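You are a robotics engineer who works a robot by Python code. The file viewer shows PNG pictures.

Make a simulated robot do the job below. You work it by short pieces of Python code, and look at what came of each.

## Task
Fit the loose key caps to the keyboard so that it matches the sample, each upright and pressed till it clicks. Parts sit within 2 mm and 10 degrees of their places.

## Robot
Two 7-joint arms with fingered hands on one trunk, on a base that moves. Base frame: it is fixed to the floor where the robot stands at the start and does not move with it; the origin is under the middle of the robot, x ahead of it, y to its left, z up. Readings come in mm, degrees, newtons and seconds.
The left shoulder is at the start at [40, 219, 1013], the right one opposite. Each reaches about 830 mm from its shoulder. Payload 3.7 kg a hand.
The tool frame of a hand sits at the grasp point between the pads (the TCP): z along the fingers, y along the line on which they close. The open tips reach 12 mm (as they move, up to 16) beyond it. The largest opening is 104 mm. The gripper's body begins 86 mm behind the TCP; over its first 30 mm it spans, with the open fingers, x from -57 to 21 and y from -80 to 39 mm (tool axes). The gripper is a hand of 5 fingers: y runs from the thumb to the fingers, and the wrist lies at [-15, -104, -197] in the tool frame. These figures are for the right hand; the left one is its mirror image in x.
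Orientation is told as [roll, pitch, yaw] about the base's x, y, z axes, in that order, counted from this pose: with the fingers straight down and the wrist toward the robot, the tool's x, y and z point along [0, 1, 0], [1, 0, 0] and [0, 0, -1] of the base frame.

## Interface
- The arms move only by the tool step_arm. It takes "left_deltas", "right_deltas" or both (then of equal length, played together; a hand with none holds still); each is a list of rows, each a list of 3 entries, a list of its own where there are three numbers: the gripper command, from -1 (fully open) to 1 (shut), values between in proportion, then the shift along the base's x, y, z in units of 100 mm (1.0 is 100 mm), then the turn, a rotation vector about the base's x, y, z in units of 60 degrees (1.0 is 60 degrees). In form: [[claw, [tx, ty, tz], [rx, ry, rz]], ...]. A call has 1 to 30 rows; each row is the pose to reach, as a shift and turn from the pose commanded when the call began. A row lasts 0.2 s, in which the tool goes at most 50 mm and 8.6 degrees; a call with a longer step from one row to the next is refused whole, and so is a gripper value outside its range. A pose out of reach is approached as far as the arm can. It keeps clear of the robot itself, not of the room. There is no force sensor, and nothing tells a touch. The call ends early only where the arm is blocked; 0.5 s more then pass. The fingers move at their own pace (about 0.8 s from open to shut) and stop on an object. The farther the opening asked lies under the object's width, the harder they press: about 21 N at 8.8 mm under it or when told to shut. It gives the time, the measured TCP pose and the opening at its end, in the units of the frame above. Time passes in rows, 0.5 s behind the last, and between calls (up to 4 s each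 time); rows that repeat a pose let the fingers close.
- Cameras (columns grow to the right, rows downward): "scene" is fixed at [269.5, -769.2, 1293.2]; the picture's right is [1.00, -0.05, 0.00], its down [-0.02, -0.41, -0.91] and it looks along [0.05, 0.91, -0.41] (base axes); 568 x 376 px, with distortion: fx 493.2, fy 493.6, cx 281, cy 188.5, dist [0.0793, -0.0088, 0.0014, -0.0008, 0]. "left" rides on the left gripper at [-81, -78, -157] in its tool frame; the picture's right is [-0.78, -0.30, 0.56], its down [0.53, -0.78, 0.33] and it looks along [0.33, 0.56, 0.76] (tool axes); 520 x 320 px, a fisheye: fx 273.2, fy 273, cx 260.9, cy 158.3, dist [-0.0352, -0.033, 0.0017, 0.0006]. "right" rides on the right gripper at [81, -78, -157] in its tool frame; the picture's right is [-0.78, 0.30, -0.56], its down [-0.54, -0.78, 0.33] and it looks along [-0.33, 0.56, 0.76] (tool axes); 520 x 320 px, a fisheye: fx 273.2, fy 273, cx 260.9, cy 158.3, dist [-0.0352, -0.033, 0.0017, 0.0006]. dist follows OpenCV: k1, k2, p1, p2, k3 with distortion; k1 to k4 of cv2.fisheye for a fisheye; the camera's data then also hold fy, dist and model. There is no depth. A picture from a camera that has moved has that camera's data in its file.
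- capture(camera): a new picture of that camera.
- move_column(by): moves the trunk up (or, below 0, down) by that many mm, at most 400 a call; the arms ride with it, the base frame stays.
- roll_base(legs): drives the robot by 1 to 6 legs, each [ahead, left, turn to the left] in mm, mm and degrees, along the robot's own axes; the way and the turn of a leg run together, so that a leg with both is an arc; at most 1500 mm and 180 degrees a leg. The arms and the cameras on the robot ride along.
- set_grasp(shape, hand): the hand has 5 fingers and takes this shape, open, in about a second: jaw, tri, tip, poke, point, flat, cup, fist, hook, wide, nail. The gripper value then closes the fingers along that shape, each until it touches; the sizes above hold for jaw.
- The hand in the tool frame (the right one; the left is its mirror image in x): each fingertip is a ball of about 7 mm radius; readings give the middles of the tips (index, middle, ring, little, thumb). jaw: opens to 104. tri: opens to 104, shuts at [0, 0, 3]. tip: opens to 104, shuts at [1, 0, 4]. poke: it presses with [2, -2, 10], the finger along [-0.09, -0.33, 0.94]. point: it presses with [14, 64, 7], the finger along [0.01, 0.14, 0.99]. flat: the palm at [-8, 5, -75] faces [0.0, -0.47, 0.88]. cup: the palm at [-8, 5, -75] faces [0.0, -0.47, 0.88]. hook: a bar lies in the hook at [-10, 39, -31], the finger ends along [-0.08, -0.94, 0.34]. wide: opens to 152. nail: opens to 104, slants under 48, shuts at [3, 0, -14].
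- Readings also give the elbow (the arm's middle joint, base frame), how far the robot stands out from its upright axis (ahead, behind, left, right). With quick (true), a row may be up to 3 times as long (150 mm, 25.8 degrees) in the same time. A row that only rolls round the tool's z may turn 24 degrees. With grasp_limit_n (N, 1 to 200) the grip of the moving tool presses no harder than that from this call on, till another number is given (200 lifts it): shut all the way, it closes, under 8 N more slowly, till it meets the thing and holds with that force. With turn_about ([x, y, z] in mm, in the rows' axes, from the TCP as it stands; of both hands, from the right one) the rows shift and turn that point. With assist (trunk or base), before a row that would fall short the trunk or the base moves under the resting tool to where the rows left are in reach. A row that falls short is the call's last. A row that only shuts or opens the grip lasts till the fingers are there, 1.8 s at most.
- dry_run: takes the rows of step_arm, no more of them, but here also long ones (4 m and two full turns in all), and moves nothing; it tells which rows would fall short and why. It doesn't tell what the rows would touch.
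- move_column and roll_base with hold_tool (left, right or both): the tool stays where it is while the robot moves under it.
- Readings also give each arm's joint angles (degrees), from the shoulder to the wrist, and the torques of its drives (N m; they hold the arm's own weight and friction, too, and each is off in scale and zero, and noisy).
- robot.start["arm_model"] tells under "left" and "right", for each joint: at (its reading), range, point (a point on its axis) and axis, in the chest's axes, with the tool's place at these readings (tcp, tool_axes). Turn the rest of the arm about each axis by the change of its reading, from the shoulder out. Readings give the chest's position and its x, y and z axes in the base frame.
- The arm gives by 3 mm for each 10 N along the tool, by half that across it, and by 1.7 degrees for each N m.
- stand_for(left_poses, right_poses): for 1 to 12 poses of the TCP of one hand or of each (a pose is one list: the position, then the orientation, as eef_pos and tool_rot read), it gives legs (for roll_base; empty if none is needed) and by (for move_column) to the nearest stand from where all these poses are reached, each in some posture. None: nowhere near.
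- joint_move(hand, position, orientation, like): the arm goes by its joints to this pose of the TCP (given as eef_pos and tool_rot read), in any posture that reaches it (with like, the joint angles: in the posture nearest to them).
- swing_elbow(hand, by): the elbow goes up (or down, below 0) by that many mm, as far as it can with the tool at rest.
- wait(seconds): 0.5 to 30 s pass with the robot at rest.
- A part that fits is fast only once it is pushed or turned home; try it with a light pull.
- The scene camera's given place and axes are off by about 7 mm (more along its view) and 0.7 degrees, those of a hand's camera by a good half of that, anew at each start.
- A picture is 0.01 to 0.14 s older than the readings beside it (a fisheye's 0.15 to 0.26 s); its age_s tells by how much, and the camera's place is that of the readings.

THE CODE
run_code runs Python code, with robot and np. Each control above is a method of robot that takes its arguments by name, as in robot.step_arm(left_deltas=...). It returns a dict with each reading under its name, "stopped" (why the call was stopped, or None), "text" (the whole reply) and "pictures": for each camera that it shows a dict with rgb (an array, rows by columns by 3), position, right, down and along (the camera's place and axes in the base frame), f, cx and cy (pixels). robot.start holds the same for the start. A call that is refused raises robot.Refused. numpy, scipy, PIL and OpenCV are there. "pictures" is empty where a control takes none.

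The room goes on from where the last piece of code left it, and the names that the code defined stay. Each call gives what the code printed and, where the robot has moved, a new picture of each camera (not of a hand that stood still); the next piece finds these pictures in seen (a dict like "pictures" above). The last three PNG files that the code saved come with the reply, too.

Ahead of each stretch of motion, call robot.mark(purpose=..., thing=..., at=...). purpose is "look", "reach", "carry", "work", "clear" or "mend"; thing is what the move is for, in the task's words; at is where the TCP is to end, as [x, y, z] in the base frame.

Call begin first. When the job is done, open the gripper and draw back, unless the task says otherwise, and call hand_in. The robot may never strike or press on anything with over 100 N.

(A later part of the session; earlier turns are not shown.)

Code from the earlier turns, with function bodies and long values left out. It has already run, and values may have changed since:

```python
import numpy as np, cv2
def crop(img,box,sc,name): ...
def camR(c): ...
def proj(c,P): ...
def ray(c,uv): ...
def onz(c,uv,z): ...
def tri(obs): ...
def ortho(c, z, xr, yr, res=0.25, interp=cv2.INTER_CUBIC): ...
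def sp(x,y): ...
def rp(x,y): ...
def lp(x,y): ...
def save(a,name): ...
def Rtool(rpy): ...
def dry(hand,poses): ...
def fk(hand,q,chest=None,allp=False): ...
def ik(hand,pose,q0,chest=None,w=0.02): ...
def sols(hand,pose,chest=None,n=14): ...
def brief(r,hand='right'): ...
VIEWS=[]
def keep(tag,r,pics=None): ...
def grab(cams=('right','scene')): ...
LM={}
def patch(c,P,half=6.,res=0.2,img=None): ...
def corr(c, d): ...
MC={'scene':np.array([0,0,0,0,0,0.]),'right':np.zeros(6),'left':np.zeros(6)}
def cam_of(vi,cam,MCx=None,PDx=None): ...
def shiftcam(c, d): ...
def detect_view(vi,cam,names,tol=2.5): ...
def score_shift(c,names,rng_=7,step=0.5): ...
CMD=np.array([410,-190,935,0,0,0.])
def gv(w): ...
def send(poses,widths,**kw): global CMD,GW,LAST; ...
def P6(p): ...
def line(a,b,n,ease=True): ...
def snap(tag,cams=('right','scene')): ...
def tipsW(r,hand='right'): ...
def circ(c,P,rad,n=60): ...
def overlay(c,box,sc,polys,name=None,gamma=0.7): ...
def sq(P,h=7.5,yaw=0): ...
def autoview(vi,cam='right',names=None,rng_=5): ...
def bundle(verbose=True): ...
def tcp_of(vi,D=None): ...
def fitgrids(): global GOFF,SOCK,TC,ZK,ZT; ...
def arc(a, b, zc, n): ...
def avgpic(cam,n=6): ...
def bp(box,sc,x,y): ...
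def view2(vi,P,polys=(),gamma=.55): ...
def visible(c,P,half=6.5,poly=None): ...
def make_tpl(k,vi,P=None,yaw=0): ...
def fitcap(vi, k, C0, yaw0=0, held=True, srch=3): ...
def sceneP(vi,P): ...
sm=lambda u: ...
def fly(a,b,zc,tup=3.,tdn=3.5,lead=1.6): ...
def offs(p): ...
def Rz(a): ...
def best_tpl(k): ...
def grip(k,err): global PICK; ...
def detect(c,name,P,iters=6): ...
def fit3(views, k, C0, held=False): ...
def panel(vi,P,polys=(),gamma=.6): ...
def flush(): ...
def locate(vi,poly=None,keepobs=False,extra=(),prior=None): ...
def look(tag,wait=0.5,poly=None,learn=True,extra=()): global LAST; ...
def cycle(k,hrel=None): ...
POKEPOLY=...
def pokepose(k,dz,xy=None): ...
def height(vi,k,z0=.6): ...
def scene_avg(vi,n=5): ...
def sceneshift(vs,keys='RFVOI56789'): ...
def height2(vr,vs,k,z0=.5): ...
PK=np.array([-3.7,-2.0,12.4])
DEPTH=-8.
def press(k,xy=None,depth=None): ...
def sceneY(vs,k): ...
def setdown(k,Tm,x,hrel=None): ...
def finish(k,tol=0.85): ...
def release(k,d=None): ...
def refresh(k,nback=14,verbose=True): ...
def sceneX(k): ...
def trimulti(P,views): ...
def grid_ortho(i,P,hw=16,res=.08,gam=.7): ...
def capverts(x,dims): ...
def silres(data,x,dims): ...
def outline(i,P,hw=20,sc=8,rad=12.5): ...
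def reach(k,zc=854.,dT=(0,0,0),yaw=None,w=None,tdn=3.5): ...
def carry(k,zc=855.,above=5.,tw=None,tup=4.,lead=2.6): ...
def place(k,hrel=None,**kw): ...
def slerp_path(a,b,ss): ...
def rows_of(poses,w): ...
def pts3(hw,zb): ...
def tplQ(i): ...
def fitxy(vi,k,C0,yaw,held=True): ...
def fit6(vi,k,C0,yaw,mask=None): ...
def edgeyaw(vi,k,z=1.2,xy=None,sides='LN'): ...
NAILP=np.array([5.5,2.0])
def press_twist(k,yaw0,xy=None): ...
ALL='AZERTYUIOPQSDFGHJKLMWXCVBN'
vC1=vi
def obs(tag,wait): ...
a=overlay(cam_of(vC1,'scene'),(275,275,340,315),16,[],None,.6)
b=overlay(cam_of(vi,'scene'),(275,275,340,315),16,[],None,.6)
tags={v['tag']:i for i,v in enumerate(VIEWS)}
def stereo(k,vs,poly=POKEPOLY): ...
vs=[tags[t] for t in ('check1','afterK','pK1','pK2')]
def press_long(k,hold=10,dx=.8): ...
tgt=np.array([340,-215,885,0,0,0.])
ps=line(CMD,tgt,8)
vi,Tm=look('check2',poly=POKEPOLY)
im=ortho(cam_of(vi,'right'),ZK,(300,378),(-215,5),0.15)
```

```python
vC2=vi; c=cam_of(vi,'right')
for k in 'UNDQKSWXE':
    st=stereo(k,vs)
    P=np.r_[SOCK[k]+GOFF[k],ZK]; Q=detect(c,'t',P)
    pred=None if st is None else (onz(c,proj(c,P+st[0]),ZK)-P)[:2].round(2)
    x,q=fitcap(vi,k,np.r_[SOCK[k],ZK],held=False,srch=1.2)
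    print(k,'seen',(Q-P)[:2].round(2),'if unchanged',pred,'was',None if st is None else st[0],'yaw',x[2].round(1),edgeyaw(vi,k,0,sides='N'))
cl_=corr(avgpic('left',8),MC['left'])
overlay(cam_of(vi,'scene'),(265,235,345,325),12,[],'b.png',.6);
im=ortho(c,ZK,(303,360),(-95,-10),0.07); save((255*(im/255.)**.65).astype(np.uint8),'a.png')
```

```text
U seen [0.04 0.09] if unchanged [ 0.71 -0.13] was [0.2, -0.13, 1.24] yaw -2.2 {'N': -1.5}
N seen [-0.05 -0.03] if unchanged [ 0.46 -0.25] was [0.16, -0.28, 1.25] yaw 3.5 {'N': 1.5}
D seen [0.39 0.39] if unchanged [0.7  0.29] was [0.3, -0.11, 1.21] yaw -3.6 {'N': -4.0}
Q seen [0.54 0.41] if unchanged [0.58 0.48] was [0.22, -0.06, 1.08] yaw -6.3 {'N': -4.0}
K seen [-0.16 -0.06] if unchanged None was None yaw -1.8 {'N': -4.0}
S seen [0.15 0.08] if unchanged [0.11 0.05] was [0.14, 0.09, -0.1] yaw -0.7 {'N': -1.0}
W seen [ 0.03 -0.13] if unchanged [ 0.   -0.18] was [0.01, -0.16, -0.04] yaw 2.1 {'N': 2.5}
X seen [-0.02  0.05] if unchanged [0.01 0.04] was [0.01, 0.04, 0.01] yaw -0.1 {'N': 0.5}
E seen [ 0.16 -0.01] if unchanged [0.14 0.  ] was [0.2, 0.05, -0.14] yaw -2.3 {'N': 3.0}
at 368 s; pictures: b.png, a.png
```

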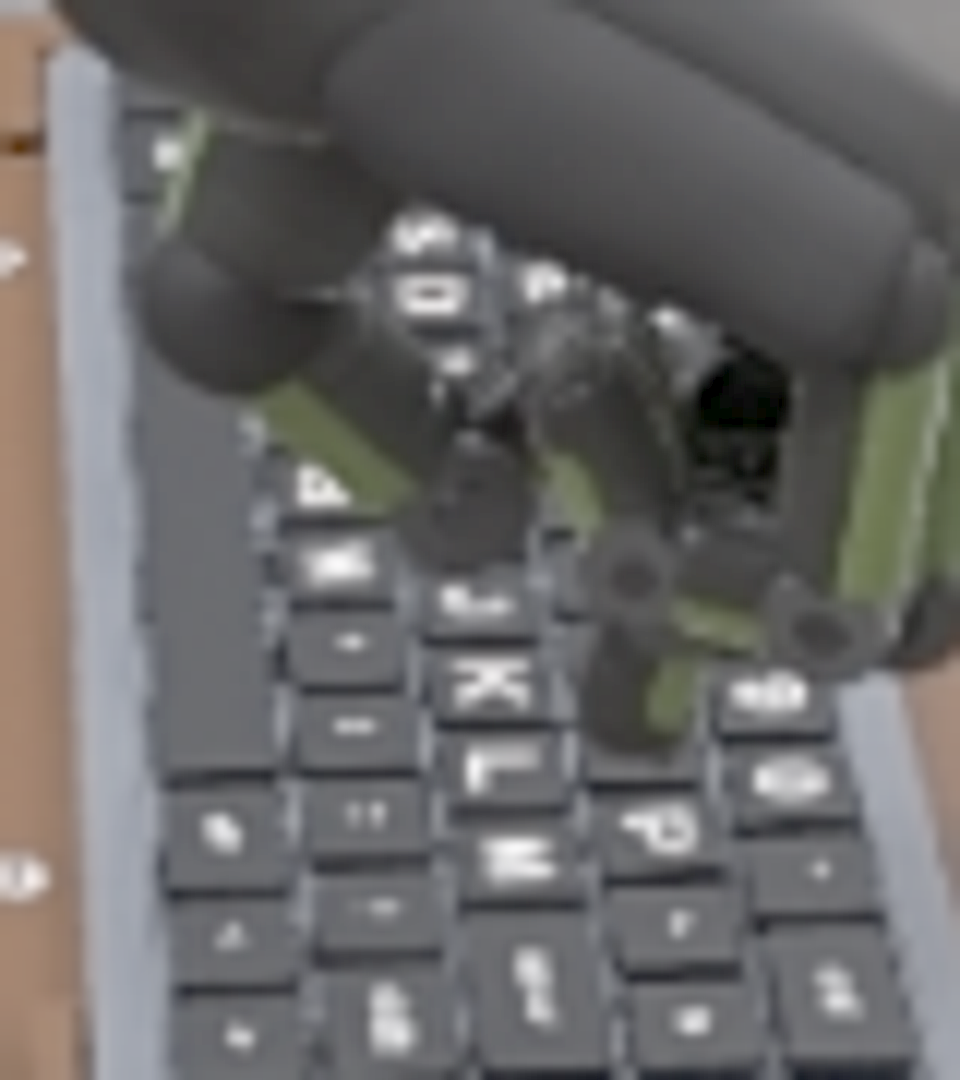

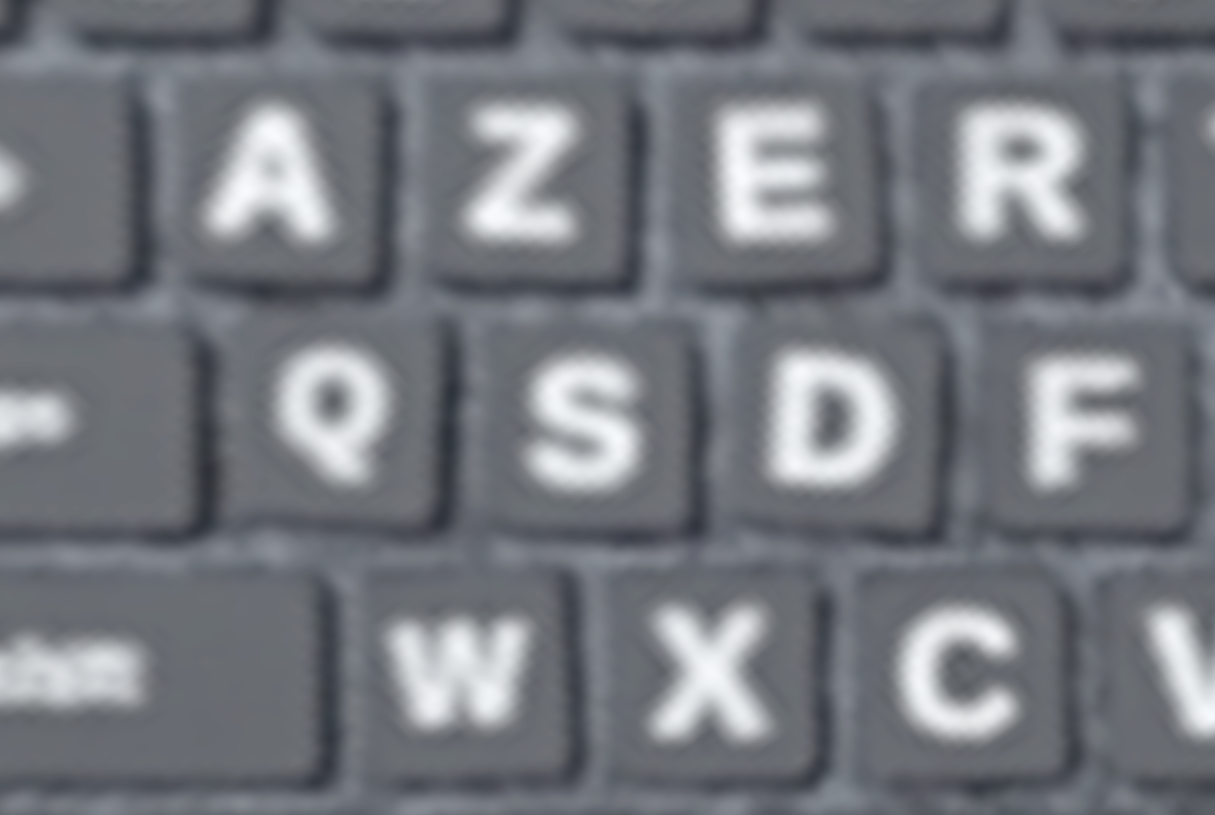

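```python
k='D'; xy=SOCK[k]+[.9,0]; yaw0=-5
h=pokepose(k,7,xy); piv=h[:2]+NAILP
def at(z,yw): return np.r_[piv-Rz(yw)[:2,:2]@NAILP,h[2]-7+z,0,0,yw]
robot.mark(purpose='mend',thing='key cap D',at=[float(v) for v in pokepose(k,0,xy)[:3]])
ps=line(CMD,at(8,yaw0),7); send(ps,[0]*7)
vD,Tm=look('overD2',poly=POKEPOLY); scene_avg(vD,5)
print('Q',stereo('Q',[vC2,vD]),sceneY(vD,'Q'),'D',sceneY(vD,'D'),'aim err',(np.r_[xy,0]+PK-Tm)[:2].round(2),(at(8,yaw0)-h)[:2].round(2))
view2(vD,np.r_[SOCK[k],ZK+3],[(sq(np.r_[SOCK[k],ZK],7.2),(0,255,255))])
```

```text
overD2 t 370.4 tcp [326.92 -69.61 862.41] off [-0.29  0.77  0.31] n 10 rms 0.09 w 0.1
Q ([0.2, -0.16, 1.15], 2, 0.0) None D [0.13 0.88] aim err [ 0.53 -0.84] [-0.15  0.49]
at 370 s; pictures: scene, right, a.png
```

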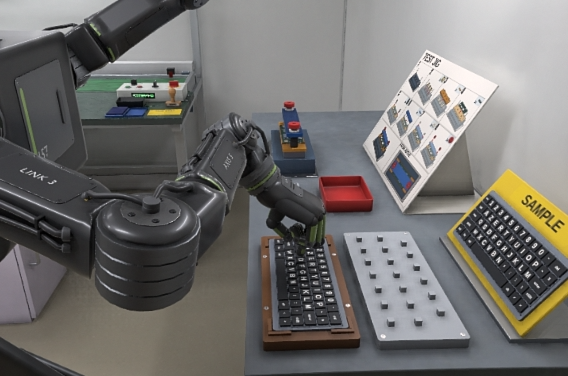

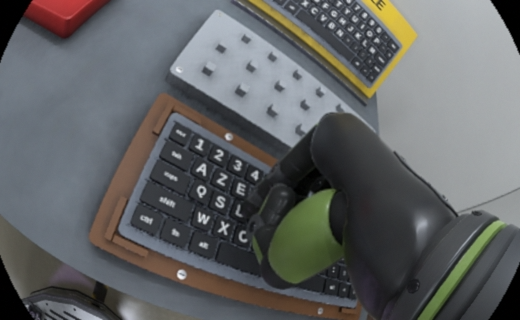

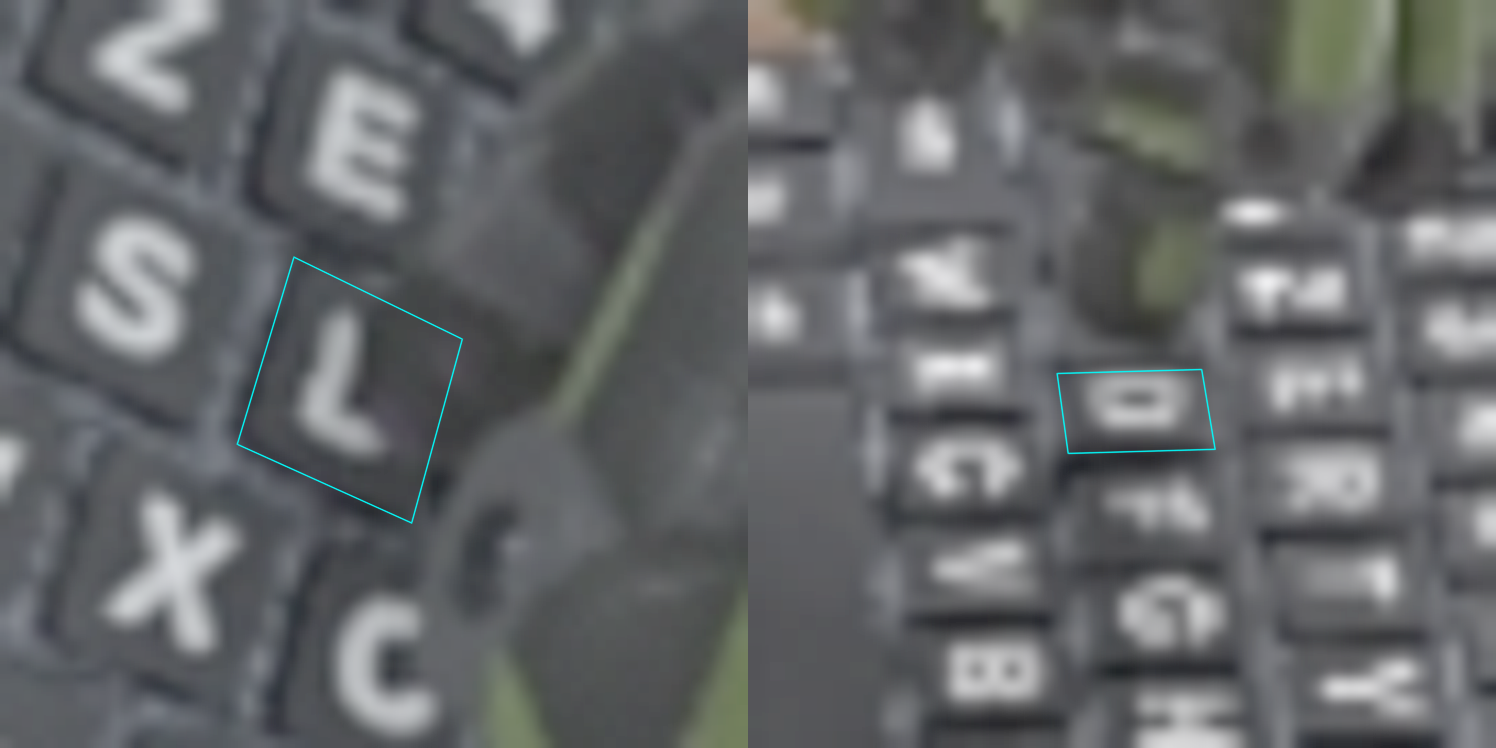

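```python
ps=[at(3,yaw0),at(0,yaw0),at(-.7,yaw0),at(-.7,yaw0*.5),at(-.7,0),at(-4,0),at(-7,0),at(-9.5,0)]+[at(-11.5,0)]*4
send(ps,[0]*len(ps)); ims=[]
obs('pD0',0); obs('pD1',.5)
a=CMD.copy()
k='Q'; xy=SOCK[k]+[.9,0]; yaw0=-5
h=pokepose(k,7,xy); piv=h[:2]+NAILP
robot.mark(purpose='mend',thing='key cap Q',at=[float(v) for v in pokepose(k,0,xy)[:3]])
b=at(8,yaw0); up=a.copy(); up[2]=b[2]
send([a+[0,0,7,0,0,0],a+[0,0,15,0,0,0],up]+line(up,b,3),[0]*6)
vQ,Tm=look('overQ2',poly=POKEPOLY); scene_avg(vQ,5)
print('D',sceneY(vQ,'D'),'Q',sceneY(vQ,'Q'),'S',sceneY(vQ,'S'),'aim err',(np.r_[xy,0]+PK-Tm)[:2].round(2))
save(np.hstack(ims),'b.png')
view2(vQ,np.r_[SOCK['S'],ZK+1],[(sq(np.r_[SOCK[k],ZK],7.2),(0,255,255))])
```

```text
pD0 t 373.3 tcp [329.97 -70.02 853.19] off [ 2.6   0.85 10.59] n 10 rms 0.06 w 0.1
   tip [2.9, -0.9, 3.3] eef [329.4, -70.5, 853.3] tq [6.8, 0.14, -0.51, 0.79]
pD1 t 373.8 tcp [329.77 -69.93 853.36] off [ 2.4   0.93 10.76] n 10 rms 0.05 w 0.1
   tip [2.7, -0.6, 1.8] eef [329.0, -70.5, 852.9] tq [6.89, 0.21, -0.1, 0.9]
overQ2 t 375.9 tcp [327.73 -35.76 863.68] off [ 0.75 -0.27  1.73] n 7 rms 0.08 w 0.1
D [0.18 0.05] Q [0.01 0.43] S [0.26 0.04] aim err [-0.32  0.19]
at 376 s; pictures: scene, right, b.png, a.png
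```

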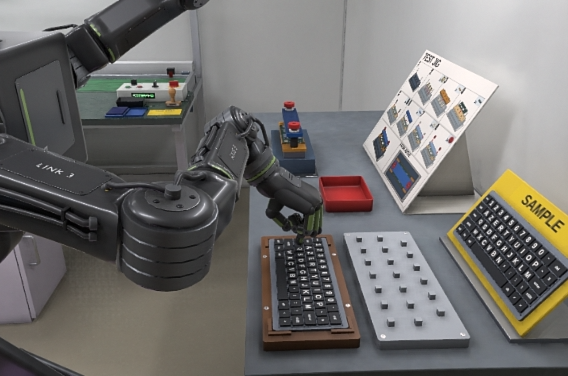

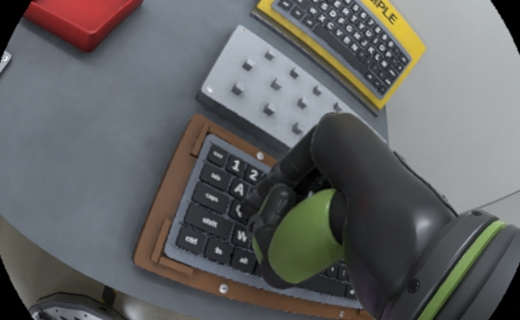

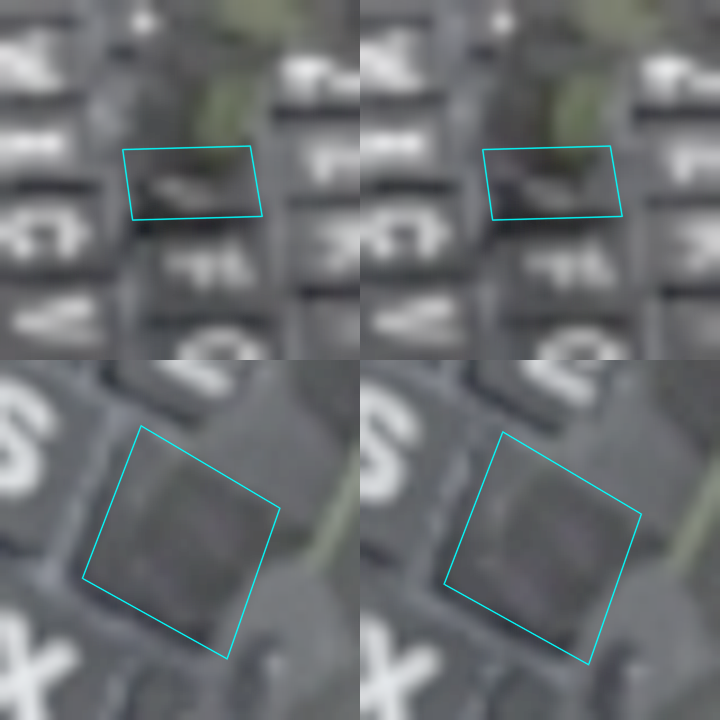

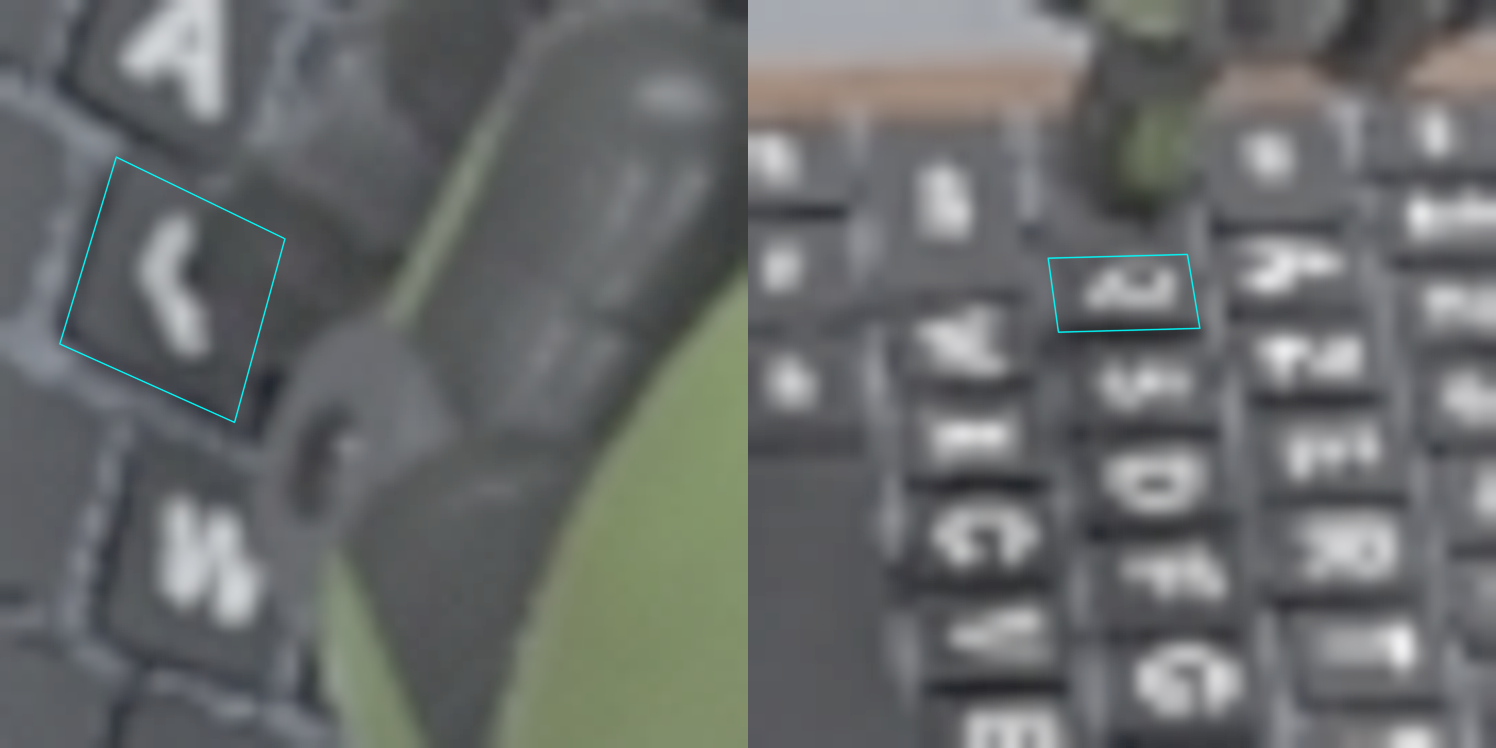

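```python
ps=[at(3,yaw0),at(0,yaw0),at(-.7,yaw0),at(-.7,yaw0*.5),at(-.7,0),at(-4,0),at(-7,0),at(-9.5,0)]+[at(-11.5,0)]*8+[at(-4,0),at(3,0),at(9,0)]
send(ps,[0]*len(ps))
robot.mark(purpose='clear',thing='keyboard',at=[345,-100,875])
tgt=np.array([345,-100,875,0,0,0.]); send(line(CMD,tgt,4),[0]*4)
vC3,Tm=look('check3',poly=POKEPOLY); VIEWS[vC3]['pics']['right']=avgpic('right',6); scene_avg(vC3,6)
c=cam_of(vC3,'right')
for k in 'QDSAW':
    P=np.r_[SOCK[k]+GOFF[k],ZK]; Q=detect(c,'t',P); x,q=fitcap(vC3,k,np.r_[SOCK[k],ZK],held=False,srch=1.2)
    print(k,'seen',(Q-P)[:2].round(2),'if proud',(onz(c,proj(c,P+[.2,-.1,1.15]),ZK)-P)[:2].round(2),'yaw',x[2].round(1),edgeyaw(vC3,k,0,sides='N'),sceneY(vC3,k),height2(vC3,vC3,k,0))
im=ortho(c,ZK,(303,360),(-95,-10),0.07); save((255*(im/255.)**.65).astype(np.uint8),'a.png')
```

```text
check3 t 381.9 tcp [ 344.9  -100.36  875.45] off [-0.1  -0.36  0.45] n 15 rms 0.05 w 0.1
Q seen [-0.05  0.27] if proud [ 0.56 -0.18] yaw -4.7 {'N': -3.0} [0.01 0.52] ([-0.1, 0.21, 0.36], -4.7, 0.987, 0.1)
D seen [0.11 0.26] if proud [ 0.56 -0.39] yaw 0.1 {'N': 1.0} [0.02 0.14] ([0.06, 0.25, -0.01], 0.1, 0.991, 0.0)
S seen [0.12 0.03] if proud [ 0.56 -0.29] yaw -0.4 {'N': 1.5} [-0.21 -0.03] ([-0.03, 0.03, 0.01], -0.4, 0.989, 0.2)
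A seen [ 0.21 -0.04] if proud [ 0.66 -0.15] yaw -2.2 {'N': -2.5} [-0.2  -0.03] ([-0.08, -0.08, 0.08], -2.2, 0.988, 0.2)
W seen [ 0.01 -0.16] if proud [ 0.45 -0.23] yaw 1.9 {'N': 1.5} [-0.26 -0.32] ([-0.09, -0.17, -0.18], 1.9, 0.986, 0.2)
at 382 s; pictures: scene, right, a.png
```

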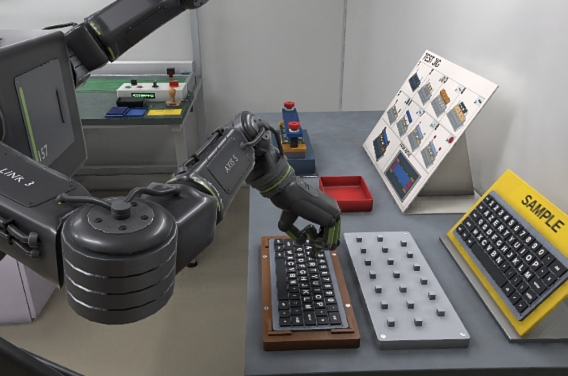

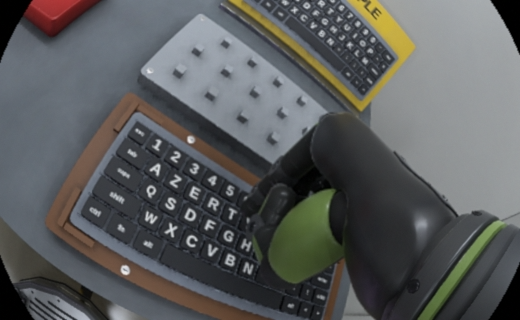

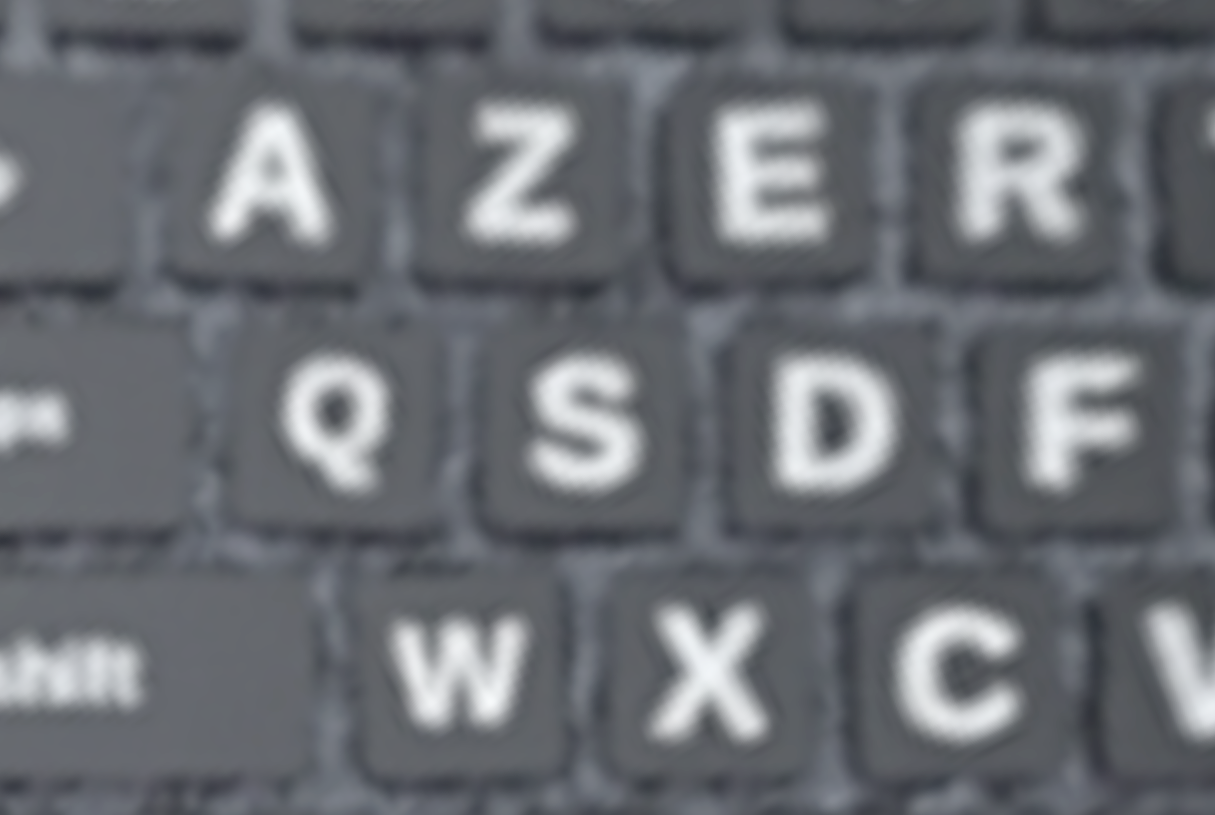

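```python
robot.mark(purpose='clear',thing='keyboard',at=[345,-235,935])
tgt=np.array([345,-235,935,0,0,0.]); send(line(CMD,tgt,6),[0]*6)
vC4,Tm=look('check4',poly=POKEPOLY); VIEWS[vC4]['pics']['right']=avgpic('right',8); scene_avg(vC4,6)
tags={v['tag']:i for i,v in enumerate(VIEWS)}
for k in ALL:
    vs_=[vC3,vC4]
    if k not in 'QD': vs_+=[vC2]
    if k not in 'QDUNK': vs_+=[vC1]
    yw=fitcap(vC4,k,np.r_[SOCK[k],ZK],held=False,srch=1.2)[0][2].round(1) if k in GOFF else None
    print(k,stereo(k,vs_),'yaw',yw,edgeyaw(vC4,k,0,sides='N'),sceneY(vC4,k) if k in GOFF else '')
im=ortho(cam_of(vC4,'right'),ZK,(283,378),(-240,10),0.17); save((255*(im/255.)**.75).astype(np.uint8),'a.png')
iS=tags['atX']; crop(VIEWS[tags['atB']]['pics']['right']['rgb'],(280,0,470,180),6,'b.png');
```

```text
check4 t 384.6 tcp [ 344.69 -233.96  935.3 ] off [-0.31  1.04  0.3 ] n 22 rms 0.05 w 0.1
A ([0.2, -0.02, 0.02], 4, 0.0) yaw -3.5 {'N': -1.0} None
Z ([0.28, 0.34, -0.08], 4, 0.1) yaw -1.7 {'N': -1.5} None
E ([0.22, 0.04, -0.2], 4, 0.1) yaw -1.9 {'N': 6.5} [ 0.42 -1.82]
R ([0.02, -0.03, -0.16], 4, 0.1) yaw None {'N': 0.5} 
T ([0.2, -0.09, -0.2], 3, 0.1) yaw 1.4 {'N': 4.0} [1.32 0.28]
Y ([-0.12, -0.25, 0.47], 3, 0.0) yaw -2.9 {'N': -3.5} [-0.24 -0.12]
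U ([-0.12, 0.07, 0.34], 2, 0.0) yaw -3.5 {'N': -2.0} [-0.73 -0.52]
I ([0.02, 0.01, -0.13], 3, 0.0) yaw None {'N': 0.0} 
O ([0.01, -0.0, 0.04], 3, 0.0) yaw None {'N': 0.0} 
P ([-0.1, 0.15, 0.14], 3, 0.1) yaw 2.3 {'N': 5.0} [-0.31 -0.05]
Q ([-0.0, 0.25, -0.2], 2, 0.0) yaw -5.9 {'N': -3.5} None
S ([0.09, 0.04, 0.06], 4, 0.1) yaw -1.5 {'N': -1.5} [-0.16 -0.06]
D ([0.11, 0.26, 0.01], 2, 0.0) yaw 0.8 {'N': 2.0} [0.07 0.22]
F ([-0.04, -0.01, 0.07], 4, 0.1) yaw None {'N': 0.5} 
G ([0.01, -0.26, 0.05], 4, 0.2) yaw -3.7 {'N': -1.0} [-0.12 -0.27]
H ([0.03, -0.06, -0.07], 3, 0.1) yaw -1.1 {'N': -0.5} [-0.37 -0.7 ]
J ([-0.02, -0.06, -0.06], 3, 0.0) yaw -0.4 {'N': 0.0} [-0.91 -0.13]
K ([-0.2, -0.01, 0.21], 2, 0.0) yaw -1.8 {'N': 16.0} [-0.01 -0.28]
L ([0.0, -0.05, -0.01], 3, 0.1) yaw None {'N': 16.0} 
M ([-0.14, -0.35, 0.01], 3, 0.0) yaw -0.1 {'N': 16.0} [-0.39 -0.43]
W ([0.01, -0.15, 0.06], 4, 0.0) yaw 2.4 {'N': 2.5} [-0.21 -0.36]
X ([0.0, 0.05, 0.0], 4, 0.1) yaw -0.5 {'N': -16.0} [-0.25 -0.  ]
C ([-0.03, 0.03, 0.03], 4, 0.1) yaw 0.7 {'N': 4.0} [-0.18 -0.34]
V ([-0.03, 0.01, 0.03], 4, 0.0) yaw None {'N': 0.0} 
B ([-0.11, -0.04, -0.05], 4, 0.1) yaw 1.7 {'N': -16.0} [ 0.01 -0.31]
N ([-0.13, -0.04, 0.32], 2, 0.0) yaw 3.5 {'N': 16.0} [ 0.04 -0.19]
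at 385 s; pictures: scene, right, a.png, b.png
```

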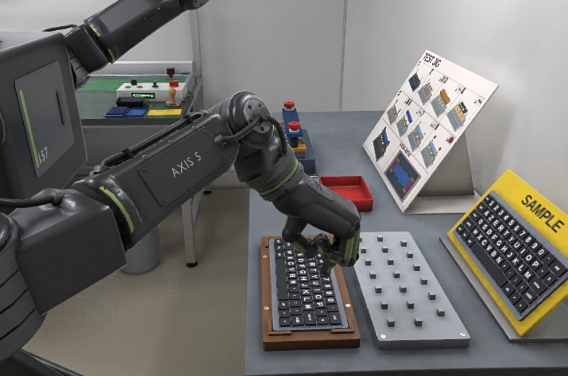

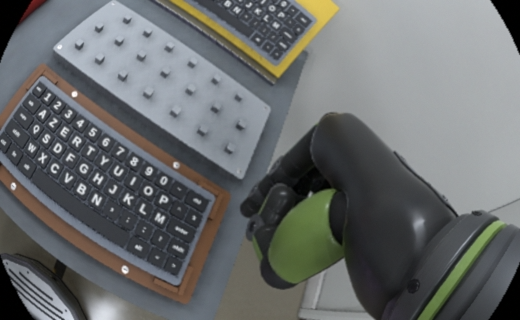

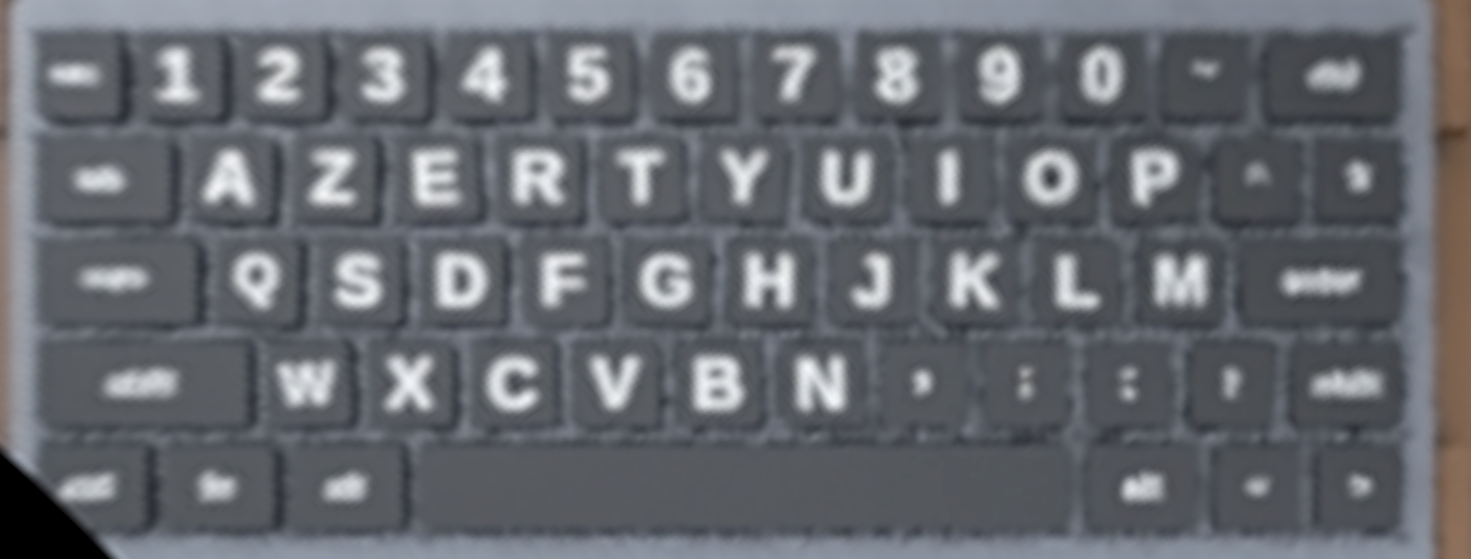

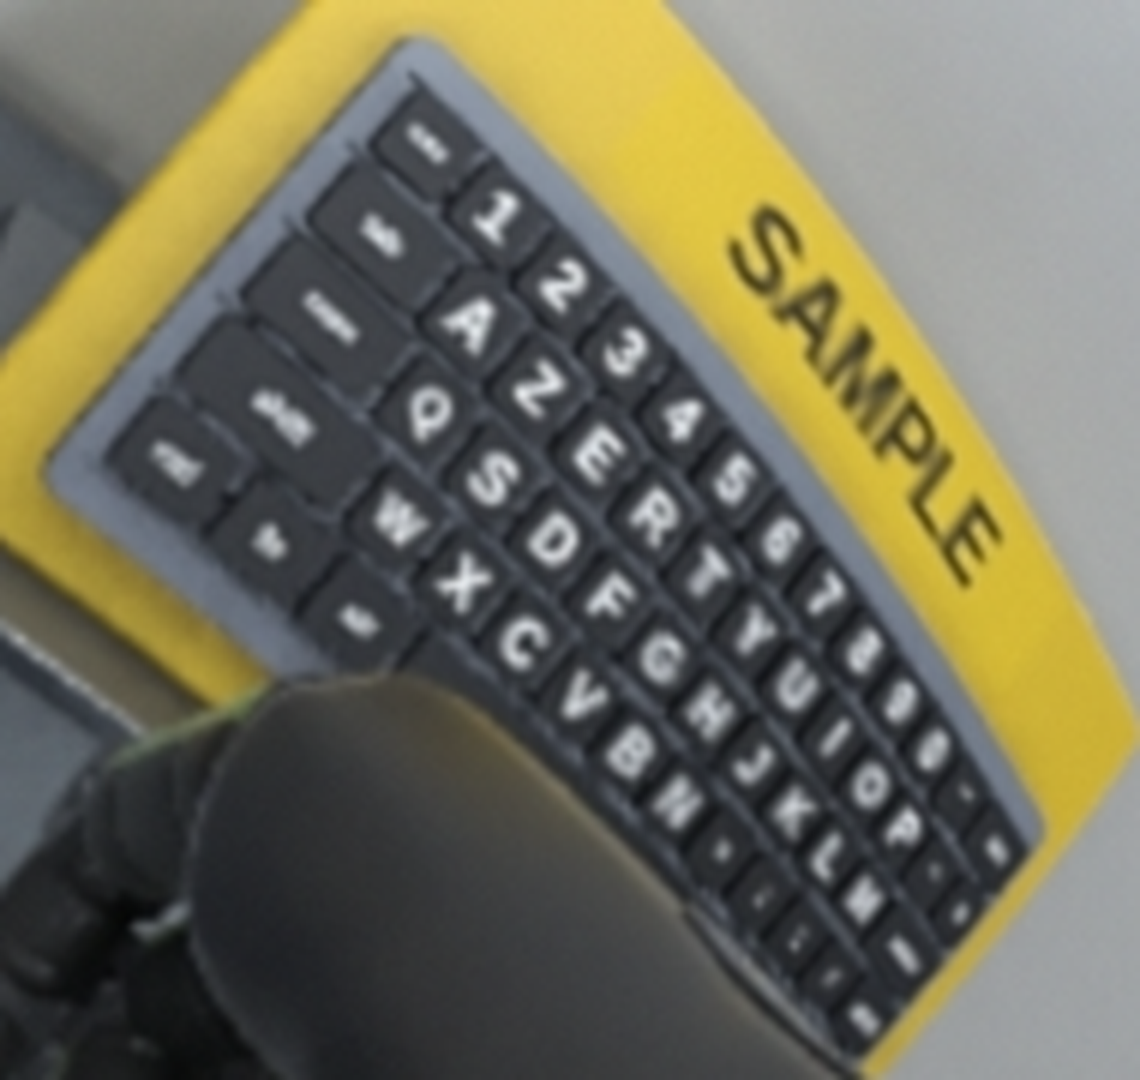

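```python
robot.mark(purpose='clear',thing='keyboard',at=[345,-235,935])
LAST=robot.set_grasp(shape='jaw',hand='right'); brief(LAST)
```

```text
t 385.5 stop None pos [345.8, -233.6, 934.0] rot [0.0, 0.1, 0.0] w 95.0
  tips [[5.3, 55.1, 3.5], [-11.3, 50.7, 3.3], [-27.9, 50.4, 1.5], [-43.2, 47.7, -14.6], [0.4, -56.7, 2.1]] q [83.6, 58.4, -77.7, 115.0, 58.8, -77.0, 57.8]
at 386 s; pictures: scene, right
```

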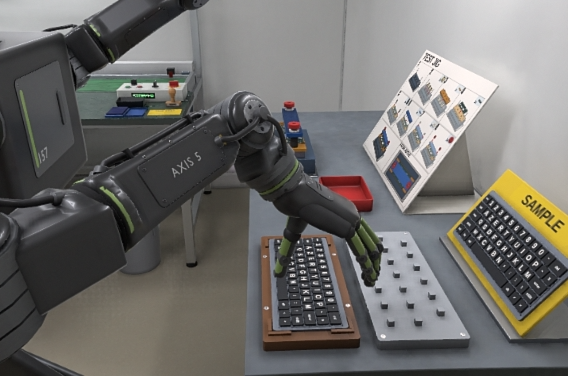

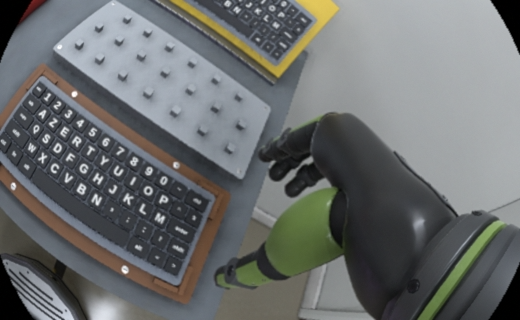

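Request:
hand_in()

```text
Handed in.
```

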